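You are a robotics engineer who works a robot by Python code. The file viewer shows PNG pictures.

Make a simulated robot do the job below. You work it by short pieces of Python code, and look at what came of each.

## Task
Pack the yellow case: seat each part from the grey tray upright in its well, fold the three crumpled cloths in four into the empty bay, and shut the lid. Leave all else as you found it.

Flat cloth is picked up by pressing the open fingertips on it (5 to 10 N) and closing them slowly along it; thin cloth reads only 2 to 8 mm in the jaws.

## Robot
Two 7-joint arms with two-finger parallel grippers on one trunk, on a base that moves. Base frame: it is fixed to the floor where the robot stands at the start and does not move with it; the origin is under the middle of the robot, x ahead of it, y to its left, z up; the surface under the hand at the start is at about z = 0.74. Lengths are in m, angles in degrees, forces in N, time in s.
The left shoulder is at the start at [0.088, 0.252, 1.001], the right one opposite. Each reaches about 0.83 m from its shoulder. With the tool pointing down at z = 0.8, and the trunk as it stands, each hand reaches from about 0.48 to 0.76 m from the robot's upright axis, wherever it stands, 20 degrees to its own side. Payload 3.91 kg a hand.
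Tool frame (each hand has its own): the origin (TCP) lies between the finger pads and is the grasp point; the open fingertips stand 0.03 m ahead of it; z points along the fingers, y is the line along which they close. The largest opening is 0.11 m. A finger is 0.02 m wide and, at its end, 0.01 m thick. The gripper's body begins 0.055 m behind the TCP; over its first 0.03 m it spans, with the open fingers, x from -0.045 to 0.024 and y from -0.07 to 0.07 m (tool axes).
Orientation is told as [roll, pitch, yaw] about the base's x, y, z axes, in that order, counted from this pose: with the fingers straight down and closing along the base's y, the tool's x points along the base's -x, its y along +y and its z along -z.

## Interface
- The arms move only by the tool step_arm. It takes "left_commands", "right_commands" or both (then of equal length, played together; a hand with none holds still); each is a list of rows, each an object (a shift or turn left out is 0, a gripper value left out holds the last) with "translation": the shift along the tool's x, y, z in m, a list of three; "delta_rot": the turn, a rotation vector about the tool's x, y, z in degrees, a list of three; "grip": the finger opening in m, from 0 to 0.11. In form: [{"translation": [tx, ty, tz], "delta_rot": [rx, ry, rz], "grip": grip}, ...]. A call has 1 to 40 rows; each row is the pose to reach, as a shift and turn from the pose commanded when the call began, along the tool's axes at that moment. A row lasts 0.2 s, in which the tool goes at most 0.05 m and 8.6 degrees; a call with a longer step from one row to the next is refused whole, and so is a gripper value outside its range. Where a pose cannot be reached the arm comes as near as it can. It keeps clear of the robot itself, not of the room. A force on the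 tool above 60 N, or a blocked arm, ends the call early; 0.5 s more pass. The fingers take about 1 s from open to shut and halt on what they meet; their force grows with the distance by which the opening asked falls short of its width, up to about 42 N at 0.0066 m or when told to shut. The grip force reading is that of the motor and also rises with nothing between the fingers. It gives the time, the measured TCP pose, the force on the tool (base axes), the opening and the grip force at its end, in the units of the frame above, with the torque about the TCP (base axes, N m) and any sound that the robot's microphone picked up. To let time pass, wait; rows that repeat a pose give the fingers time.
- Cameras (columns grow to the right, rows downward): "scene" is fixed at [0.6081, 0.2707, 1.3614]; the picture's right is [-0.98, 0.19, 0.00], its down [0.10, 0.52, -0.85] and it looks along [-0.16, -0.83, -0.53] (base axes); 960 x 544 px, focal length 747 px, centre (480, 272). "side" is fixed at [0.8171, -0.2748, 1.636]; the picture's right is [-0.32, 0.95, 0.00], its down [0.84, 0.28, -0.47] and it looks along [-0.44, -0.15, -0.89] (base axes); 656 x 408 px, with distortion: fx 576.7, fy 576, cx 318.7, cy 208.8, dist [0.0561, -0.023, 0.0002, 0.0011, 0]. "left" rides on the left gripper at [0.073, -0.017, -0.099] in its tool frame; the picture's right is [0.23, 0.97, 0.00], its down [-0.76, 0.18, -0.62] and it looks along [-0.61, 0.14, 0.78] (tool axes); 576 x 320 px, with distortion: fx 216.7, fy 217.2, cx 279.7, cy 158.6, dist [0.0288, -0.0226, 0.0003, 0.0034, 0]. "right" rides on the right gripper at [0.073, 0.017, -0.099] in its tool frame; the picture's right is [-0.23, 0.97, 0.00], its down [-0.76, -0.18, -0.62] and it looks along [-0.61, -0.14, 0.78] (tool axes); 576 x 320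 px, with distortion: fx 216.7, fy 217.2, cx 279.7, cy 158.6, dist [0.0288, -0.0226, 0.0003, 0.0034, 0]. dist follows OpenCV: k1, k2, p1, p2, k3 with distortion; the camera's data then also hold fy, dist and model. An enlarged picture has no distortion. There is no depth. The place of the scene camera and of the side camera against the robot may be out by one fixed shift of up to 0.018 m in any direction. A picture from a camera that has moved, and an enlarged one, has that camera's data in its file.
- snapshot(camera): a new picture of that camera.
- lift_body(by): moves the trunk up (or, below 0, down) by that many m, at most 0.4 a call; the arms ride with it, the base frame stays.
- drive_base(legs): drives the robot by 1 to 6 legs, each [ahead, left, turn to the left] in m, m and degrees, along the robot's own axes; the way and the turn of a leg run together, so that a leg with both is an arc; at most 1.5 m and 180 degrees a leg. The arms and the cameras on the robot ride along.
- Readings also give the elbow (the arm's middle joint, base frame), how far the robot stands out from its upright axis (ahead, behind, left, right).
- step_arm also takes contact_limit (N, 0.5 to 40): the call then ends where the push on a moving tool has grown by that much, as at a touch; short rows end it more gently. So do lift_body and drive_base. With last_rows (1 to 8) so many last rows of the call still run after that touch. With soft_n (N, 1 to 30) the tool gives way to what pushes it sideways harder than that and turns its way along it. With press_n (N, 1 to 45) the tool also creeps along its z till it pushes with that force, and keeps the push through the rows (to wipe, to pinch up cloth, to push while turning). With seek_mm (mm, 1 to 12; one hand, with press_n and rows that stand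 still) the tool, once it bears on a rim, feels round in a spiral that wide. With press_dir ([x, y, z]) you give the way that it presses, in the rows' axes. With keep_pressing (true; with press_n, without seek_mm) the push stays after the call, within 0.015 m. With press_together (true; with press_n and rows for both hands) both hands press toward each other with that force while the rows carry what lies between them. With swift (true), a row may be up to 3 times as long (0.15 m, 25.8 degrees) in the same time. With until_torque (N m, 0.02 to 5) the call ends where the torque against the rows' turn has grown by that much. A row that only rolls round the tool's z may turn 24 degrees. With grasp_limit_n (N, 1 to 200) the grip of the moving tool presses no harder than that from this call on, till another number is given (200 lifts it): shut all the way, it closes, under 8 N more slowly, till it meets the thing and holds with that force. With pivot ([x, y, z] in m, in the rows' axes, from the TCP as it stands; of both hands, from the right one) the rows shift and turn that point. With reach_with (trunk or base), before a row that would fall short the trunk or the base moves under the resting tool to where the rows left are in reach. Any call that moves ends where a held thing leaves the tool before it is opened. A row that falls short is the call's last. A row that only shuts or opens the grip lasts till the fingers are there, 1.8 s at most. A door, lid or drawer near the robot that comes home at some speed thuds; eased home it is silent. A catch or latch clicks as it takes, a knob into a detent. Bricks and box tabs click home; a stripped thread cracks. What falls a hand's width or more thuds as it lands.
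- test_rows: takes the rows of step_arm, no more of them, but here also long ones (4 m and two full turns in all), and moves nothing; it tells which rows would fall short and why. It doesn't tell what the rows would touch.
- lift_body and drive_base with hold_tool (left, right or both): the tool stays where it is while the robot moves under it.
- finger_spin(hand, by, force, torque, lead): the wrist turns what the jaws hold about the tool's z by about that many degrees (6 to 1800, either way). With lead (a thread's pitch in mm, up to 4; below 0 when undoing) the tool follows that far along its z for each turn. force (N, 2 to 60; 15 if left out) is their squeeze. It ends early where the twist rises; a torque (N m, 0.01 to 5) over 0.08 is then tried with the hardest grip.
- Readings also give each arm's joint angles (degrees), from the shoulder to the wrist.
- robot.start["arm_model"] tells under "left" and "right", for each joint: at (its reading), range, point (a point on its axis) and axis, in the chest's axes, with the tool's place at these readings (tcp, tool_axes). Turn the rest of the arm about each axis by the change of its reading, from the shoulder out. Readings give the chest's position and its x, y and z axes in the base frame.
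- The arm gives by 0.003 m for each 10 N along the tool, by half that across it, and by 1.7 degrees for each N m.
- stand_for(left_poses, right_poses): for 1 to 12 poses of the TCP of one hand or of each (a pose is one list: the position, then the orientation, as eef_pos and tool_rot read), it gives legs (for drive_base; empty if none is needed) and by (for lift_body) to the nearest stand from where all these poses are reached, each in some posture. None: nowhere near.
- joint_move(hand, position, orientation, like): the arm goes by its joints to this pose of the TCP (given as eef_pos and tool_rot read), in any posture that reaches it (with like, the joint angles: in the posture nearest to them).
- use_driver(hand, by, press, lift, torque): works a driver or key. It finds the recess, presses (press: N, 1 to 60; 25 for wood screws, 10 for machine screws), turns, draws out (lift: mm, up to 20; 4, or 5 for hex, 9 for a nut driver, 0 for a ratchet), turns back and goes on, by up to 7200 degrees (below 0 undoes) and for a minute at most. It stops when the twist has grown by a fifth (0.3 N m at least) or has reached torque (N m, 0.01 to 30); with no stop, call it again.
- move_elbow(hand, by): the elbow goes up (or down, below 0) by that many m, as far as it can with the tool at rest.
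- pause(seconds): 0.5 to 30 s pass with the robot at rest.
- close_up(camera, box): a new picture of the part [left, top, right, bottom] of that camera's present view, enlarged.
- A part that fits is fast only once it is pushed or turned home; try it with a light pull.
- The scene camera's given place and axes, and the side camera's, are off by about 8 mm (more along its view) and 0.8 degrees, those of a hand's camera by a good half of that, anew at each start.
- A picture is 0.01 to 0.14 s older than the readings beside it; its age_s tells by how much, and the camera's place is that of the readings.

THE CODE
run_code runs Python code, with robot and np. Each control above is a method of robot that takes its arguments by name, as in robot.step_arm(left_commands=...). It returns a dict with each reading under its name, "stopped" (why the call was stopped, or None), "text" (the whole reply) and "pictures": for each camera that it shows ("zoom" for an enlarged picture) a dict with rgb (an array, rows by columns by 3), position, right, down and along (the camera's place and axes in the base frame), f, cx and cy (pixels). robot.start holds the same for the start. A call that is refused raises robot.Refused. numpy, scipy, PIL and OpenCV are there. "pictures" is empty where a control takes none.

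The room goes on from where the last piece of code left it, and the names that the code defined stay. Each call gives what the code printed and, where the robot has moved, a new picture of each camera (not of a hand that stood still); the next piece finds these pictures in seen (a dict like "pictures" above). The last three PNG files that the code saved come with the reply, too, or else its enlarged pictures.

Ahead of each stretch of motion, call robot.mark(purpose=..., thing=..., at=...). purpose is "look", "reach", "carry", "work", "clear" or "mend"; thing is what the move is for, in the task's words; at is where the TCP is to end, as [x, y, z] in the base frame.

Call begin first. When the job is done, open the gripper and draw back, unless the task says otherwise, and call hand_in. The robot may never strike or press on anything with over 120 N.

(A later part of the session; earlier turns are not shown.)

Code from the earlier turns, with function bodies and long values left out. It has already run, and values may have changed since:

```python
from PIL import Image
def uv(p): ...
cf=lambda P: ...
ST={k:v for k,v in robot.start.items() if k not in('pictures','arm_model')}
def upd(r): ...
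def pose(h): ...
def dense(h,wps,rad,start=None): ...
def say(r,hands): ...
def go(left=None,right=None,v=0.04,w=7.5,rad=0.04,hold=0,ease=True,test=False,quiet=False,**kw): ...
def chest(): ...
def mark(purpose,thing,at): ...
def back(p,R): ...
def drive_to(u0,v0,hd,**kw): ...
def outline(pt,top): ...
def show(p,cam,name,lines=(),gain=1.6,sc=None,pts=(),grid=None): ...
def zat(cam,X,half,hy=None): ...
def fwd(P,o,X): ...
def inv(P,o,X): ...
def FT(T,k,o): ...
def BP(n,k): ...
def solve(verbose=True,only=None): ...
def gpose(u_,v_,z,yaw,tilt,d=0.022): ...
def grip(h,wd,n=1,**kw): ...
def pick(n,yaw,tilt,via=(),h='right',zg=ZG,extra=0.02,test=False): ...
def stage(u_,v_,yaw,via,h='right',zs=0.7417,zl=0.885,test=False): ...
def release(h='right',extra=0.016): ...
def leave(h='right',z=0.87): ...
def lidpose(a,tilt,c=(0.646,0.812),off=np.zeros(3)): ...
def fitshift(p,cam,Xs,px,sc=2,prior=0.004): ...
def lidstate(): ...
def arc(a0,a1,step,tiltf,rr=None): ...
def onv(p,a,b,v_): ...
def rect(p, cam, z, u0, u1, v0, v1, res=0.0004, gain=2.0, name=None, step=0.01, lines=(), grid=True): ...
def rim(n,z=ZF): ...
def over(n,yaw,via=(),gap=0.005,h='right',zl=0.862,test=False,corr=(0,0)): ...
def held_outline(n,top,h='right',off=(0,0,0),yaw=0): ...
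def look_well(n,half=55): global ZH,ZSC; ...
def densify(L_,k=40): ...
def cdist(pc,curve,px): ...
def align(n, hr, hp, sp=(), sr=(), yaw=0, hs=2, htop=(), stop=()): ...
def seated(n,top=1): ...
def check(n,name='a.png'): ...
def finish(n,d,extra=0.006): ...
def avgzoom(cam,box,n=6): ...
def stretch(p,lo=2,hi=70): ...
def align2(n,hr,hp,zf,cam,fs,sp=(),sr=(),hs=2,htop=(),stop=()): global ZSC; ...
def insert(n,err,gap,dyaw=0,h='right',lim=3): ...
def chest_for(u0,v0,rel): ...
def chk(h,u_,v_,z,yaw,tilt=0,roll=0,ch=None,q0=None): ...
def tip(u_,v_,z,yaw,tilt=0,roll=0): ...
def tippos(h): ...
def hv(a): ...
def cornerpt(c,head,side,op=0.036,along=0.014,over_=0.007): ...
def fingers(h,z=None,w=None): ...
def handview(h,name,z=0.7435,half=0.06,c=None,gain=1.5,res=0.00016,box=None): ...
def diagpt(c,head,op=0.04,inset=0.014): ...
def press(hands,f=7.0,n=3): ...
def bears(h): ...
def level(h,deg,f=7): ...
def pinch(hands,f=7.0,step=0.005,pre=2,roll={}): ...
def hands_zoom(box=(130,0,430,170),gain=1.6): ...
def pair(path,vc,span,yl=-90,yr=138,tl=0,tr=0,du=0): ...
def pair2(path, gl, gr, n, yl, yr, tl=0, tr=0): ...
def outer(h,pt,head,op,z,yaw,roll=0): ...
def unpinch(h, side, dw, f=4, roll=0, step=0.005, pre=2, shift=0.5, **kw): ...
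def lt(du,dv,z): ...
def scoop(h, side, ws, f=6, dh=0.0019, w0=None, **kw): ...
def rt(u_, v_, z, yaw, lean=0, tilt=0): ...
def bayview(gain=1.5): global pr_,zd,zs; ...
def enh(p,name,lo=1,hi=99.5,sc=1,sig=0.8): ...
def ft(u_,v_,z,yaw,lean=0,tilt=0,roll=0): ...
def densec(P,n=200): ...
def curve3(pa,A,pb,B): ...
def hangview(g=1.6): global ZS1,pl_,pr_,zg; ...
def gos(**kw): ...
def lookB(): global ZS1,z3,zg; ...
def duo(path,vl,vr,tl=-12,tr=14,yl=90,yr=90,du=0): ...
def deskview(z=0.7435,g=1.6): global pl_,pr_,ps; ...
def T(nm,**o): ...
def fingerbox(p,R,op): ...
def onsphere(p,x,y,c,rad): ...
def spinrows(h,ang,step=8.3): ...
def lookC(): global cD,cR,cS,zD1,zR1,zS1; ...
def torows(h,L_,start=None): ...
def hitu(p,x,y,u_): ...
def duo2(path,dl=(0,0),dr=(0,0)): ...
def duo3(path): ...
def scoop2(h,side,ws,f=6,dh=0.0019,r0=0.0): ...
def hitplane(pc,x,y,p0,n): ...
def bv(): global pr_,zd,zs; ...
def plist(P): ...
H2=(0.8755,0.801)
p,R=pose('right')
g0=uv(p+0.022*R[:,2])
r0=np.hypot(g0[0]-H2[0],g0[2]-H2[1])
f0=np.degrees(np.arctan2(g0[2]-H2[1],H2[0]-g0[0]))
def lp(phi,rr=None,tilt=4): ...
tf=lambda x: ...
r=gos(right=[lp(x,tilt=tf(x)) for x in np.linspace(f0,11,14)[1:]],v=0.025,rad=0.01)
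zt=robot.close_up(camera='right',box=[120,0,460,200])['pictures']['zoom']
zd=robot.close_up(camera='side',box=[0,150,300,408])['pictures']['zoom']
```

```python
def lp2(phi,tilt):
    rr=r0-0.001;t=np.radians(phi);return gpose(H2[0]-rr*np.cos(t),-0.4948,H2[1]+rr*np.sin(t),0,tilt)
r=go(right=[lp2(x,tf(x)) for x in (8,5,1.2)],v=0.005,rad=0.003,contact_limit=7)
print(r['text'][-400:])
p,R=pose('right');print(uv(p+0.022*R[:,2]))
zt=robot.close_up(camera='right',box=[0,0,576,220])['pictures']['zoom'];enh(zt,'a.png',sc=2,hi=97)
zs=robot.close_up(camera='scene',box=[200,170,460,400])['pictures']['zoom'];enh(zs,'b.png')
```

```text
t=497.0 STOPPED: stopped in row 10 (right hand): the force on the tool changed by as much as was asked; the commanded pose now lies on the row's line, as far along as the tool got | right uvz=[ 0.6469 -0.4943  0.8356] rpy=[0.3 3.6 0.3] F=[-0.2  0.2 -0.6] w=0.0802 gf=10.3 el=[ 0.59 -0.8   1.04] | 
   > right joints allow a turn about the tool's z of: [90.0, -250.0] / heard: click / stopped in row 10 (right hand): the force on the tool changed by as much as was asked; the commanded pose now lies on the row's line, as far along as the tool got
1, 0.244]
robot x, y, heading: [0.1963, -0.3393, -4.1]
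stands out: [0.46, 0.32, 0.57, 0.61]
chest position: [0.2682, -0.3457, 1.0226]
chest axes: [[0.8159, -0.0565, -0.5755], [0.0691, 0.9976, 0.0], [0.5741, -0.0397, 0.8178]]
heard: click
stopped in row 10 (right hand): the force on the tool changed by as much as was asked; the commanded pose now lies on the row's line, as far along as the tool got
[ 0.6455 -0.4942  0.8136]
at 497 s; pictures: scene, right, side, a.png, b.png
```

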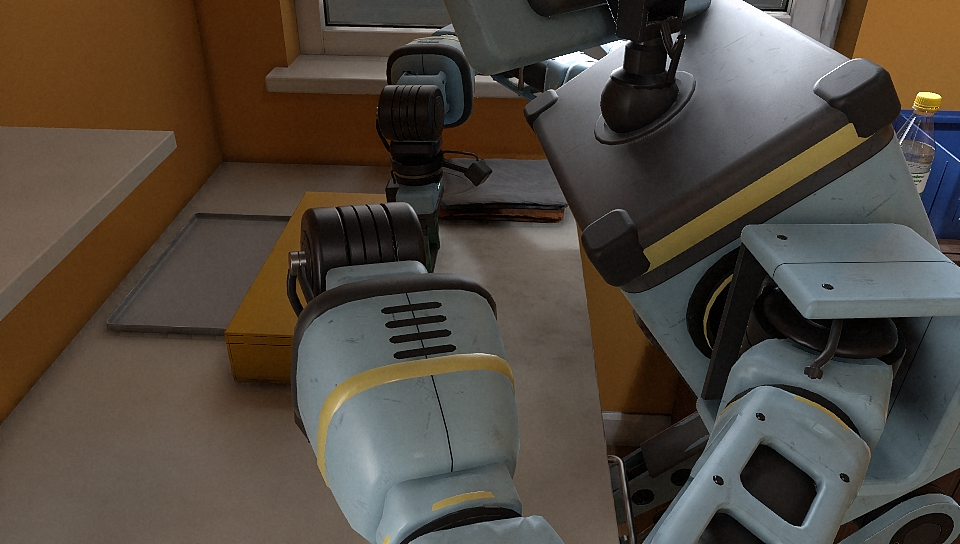

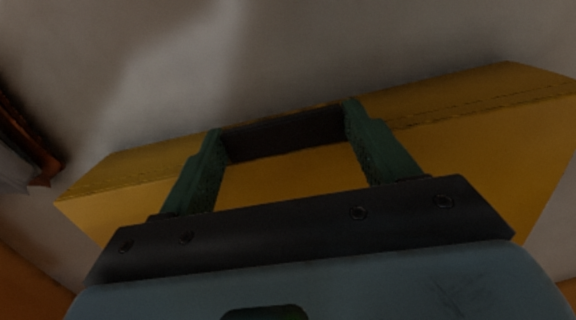

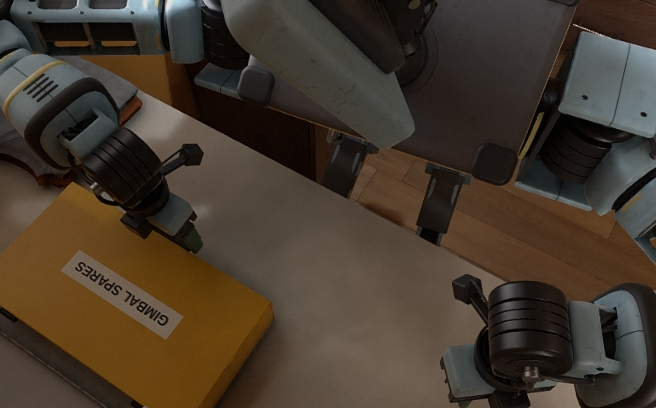

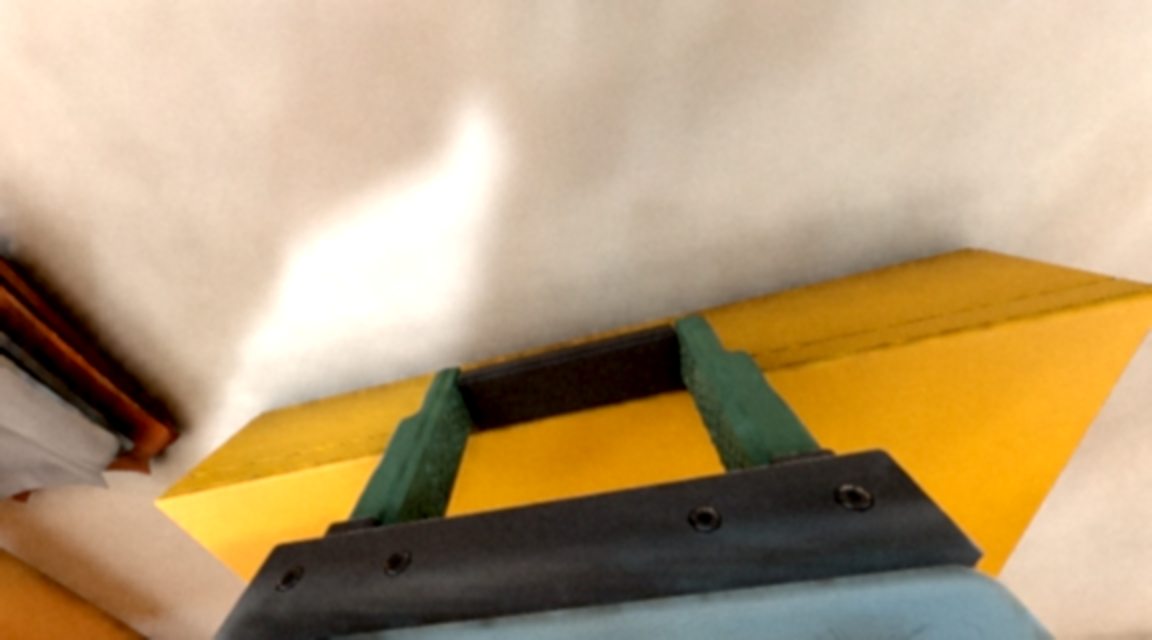

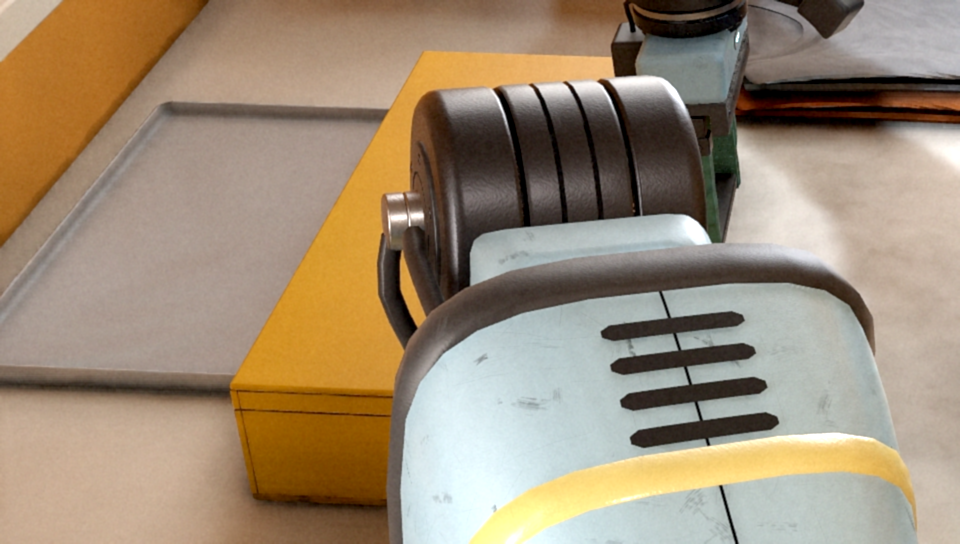

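```python
p,R=pose('right');E=gpose(0.665,-0.495,0.93,0,-2)
mark('clear','lid of the yellow case',E[0])
r=upd(robot.step_arm(right_commands=[{'grip':0.098}],grasp_limit_n=200));say(r,['right'])
r=gos(right=[(p+np.array([0,0,0.04]),R),E],v=0.03)
zt=robot.close_up(camera='right',box=[40,0,540,220])['pictures']['zoom'];enh(zt,'a.png',sc=2,hi=97)
zs=robot.close_up(camera='scene',box=[205,310,315,400])['pictures']['zoom'];enh(zs,'b.png')
zd=robot.close_up(camera='side',box=[190,270,300,408])['pictures']['zoom'];enh(zd,'c.png',sc=2)
```

```text
t=497.5 right uvz=[ 0.6468 -0.4941  0.8356] rpy=[-0.2  3.6 -0.2] F=[-0.1  0.1 -0.8] w=0.0980 gf=0.0 el=[ 0.59 -0.79  1.05] | 
   > right joints allow a turn about the tool's z of: [90.0, -250.0]
6 rows: every row is in reach
t=499.2 right uvz=[ 0.6658 -0.4954  0.9523] rpy=[ 0.2  2.  -0. ] F=[ 0.1 -0.2 -0.9] w=0.0980 gf=0.1 el=[ 0.58 -0.79  1.09] | 
   > right joints allow a turn about the tool's z of: [90.0, -250.0]
at 499 s; pictures: scene, right, side, a.png, b.png, c.png
```

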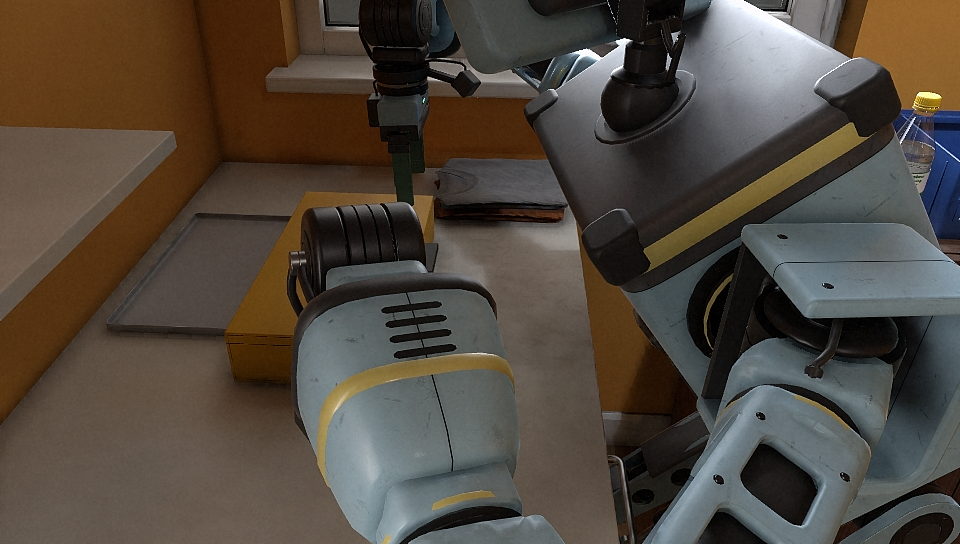

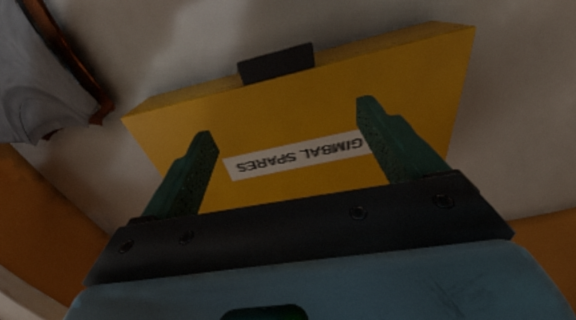

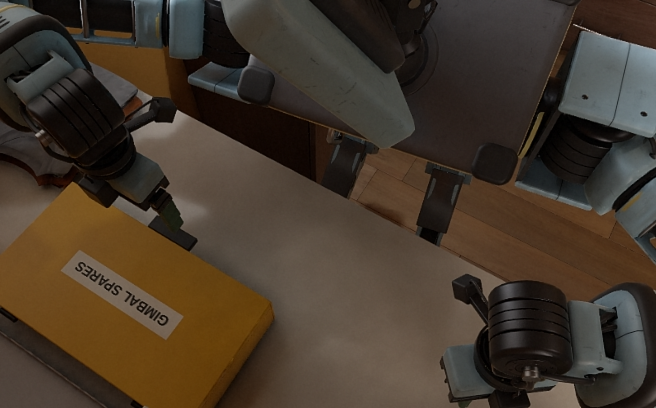

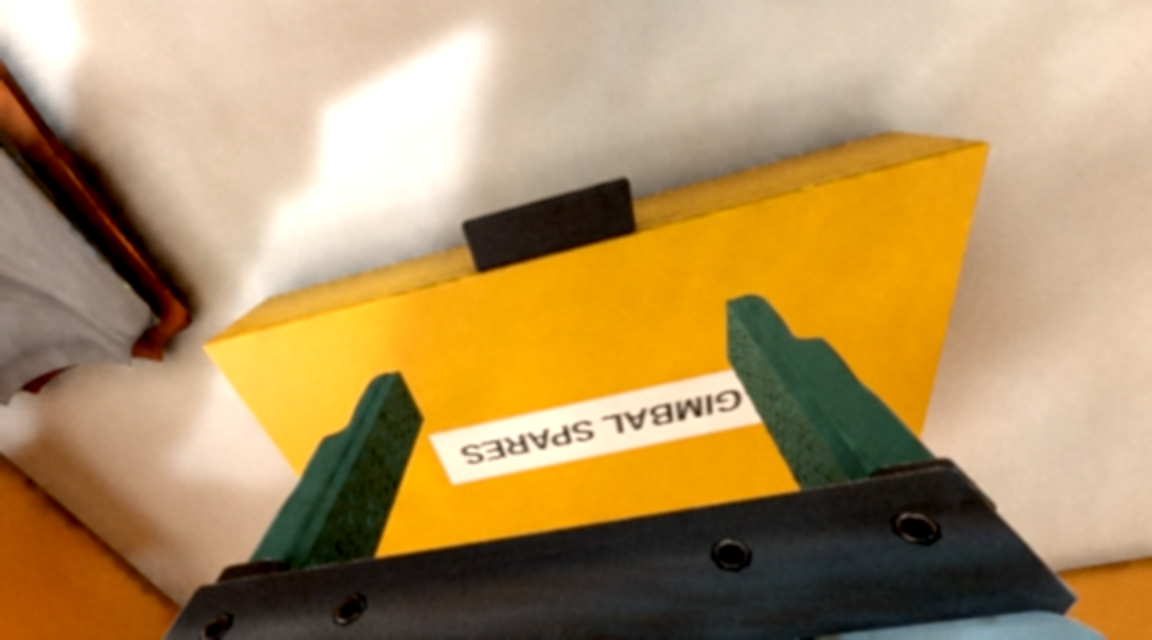

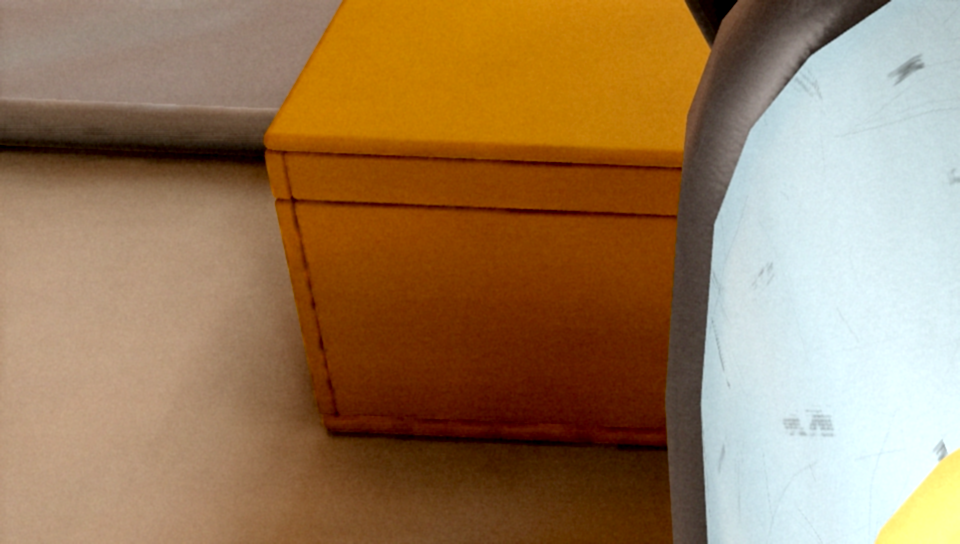

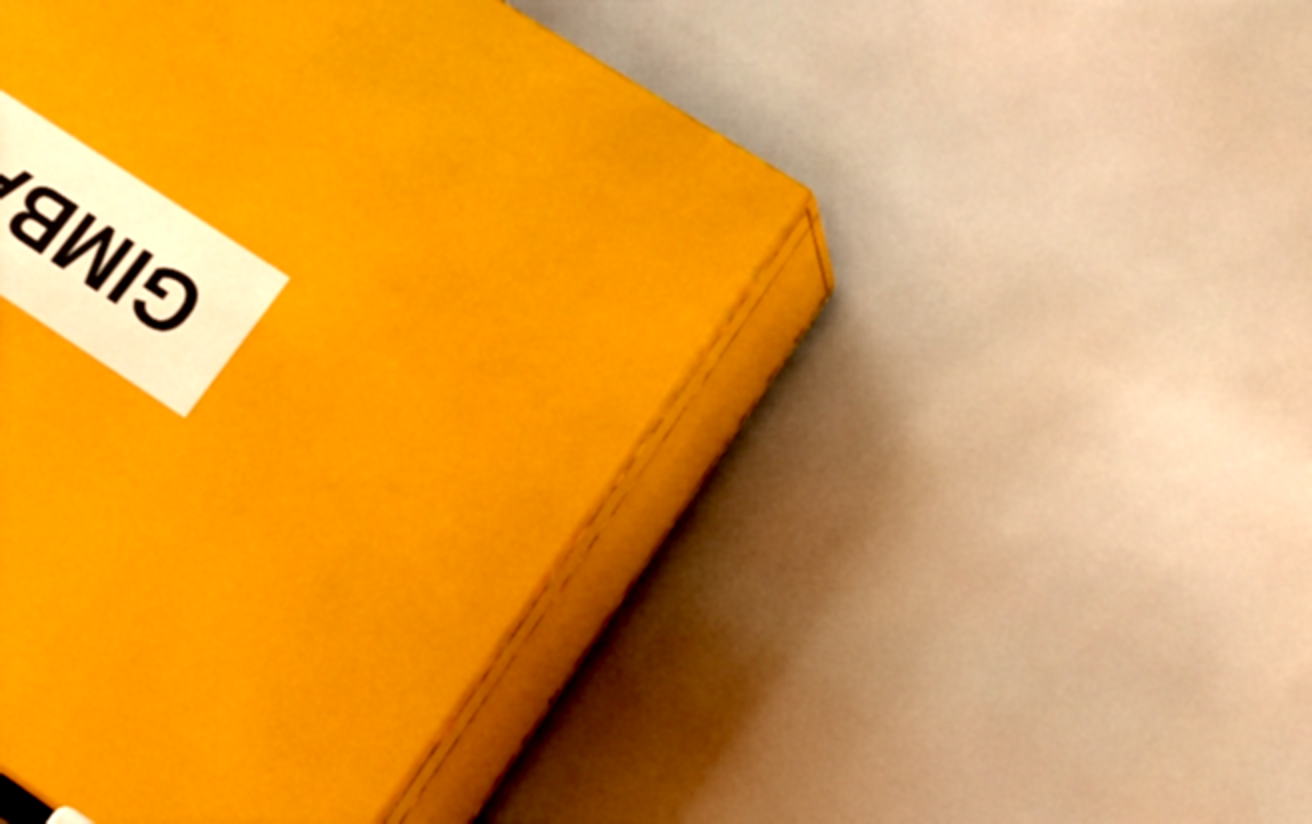

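```python
s0=robot.start['pictures']
a=robot.snapshot(camera='scene')['pictures']['scene'];b=robot.snapshot(camera='side')['pictures']['side']
def gm(x): return (255*(np.asarray(x).astype(float)/255)**(1/1.4)).astype(np.uint8)
Image.fromarray(np.vstack([gm(s0['scene']['rgb']),gm(a['rgb'])])).save('a.png')
Image.fromarray(np.hstack([gm(s0['side']['rgb']),gm(b['rgb'])])).save('b.png')
print(tippos('left'),tippos('right'),ST['left_gripper_width'],ST['right_gripper_width'])
```

```text
[0.6469 0.0018 0.8803] [ 0.6647 -0.4953  0.9223] 0.03 0.098
at 499 s; pictures: a.png, b.png
```

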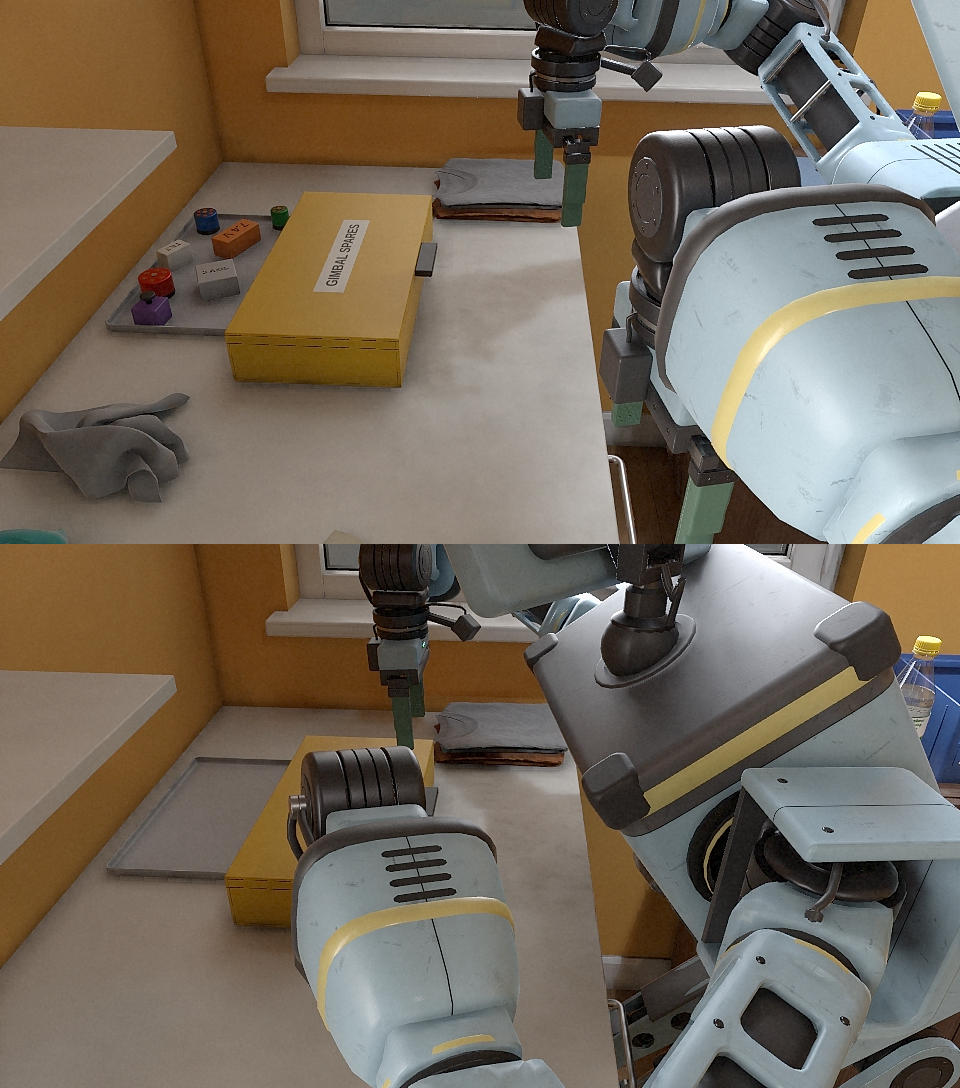

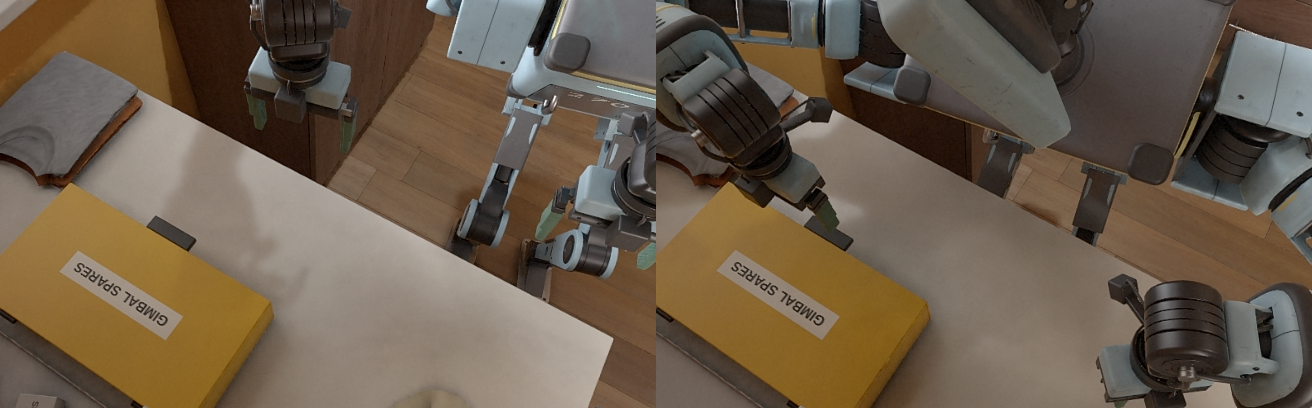

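Request:
hand_in()

```text
Handed in.
```

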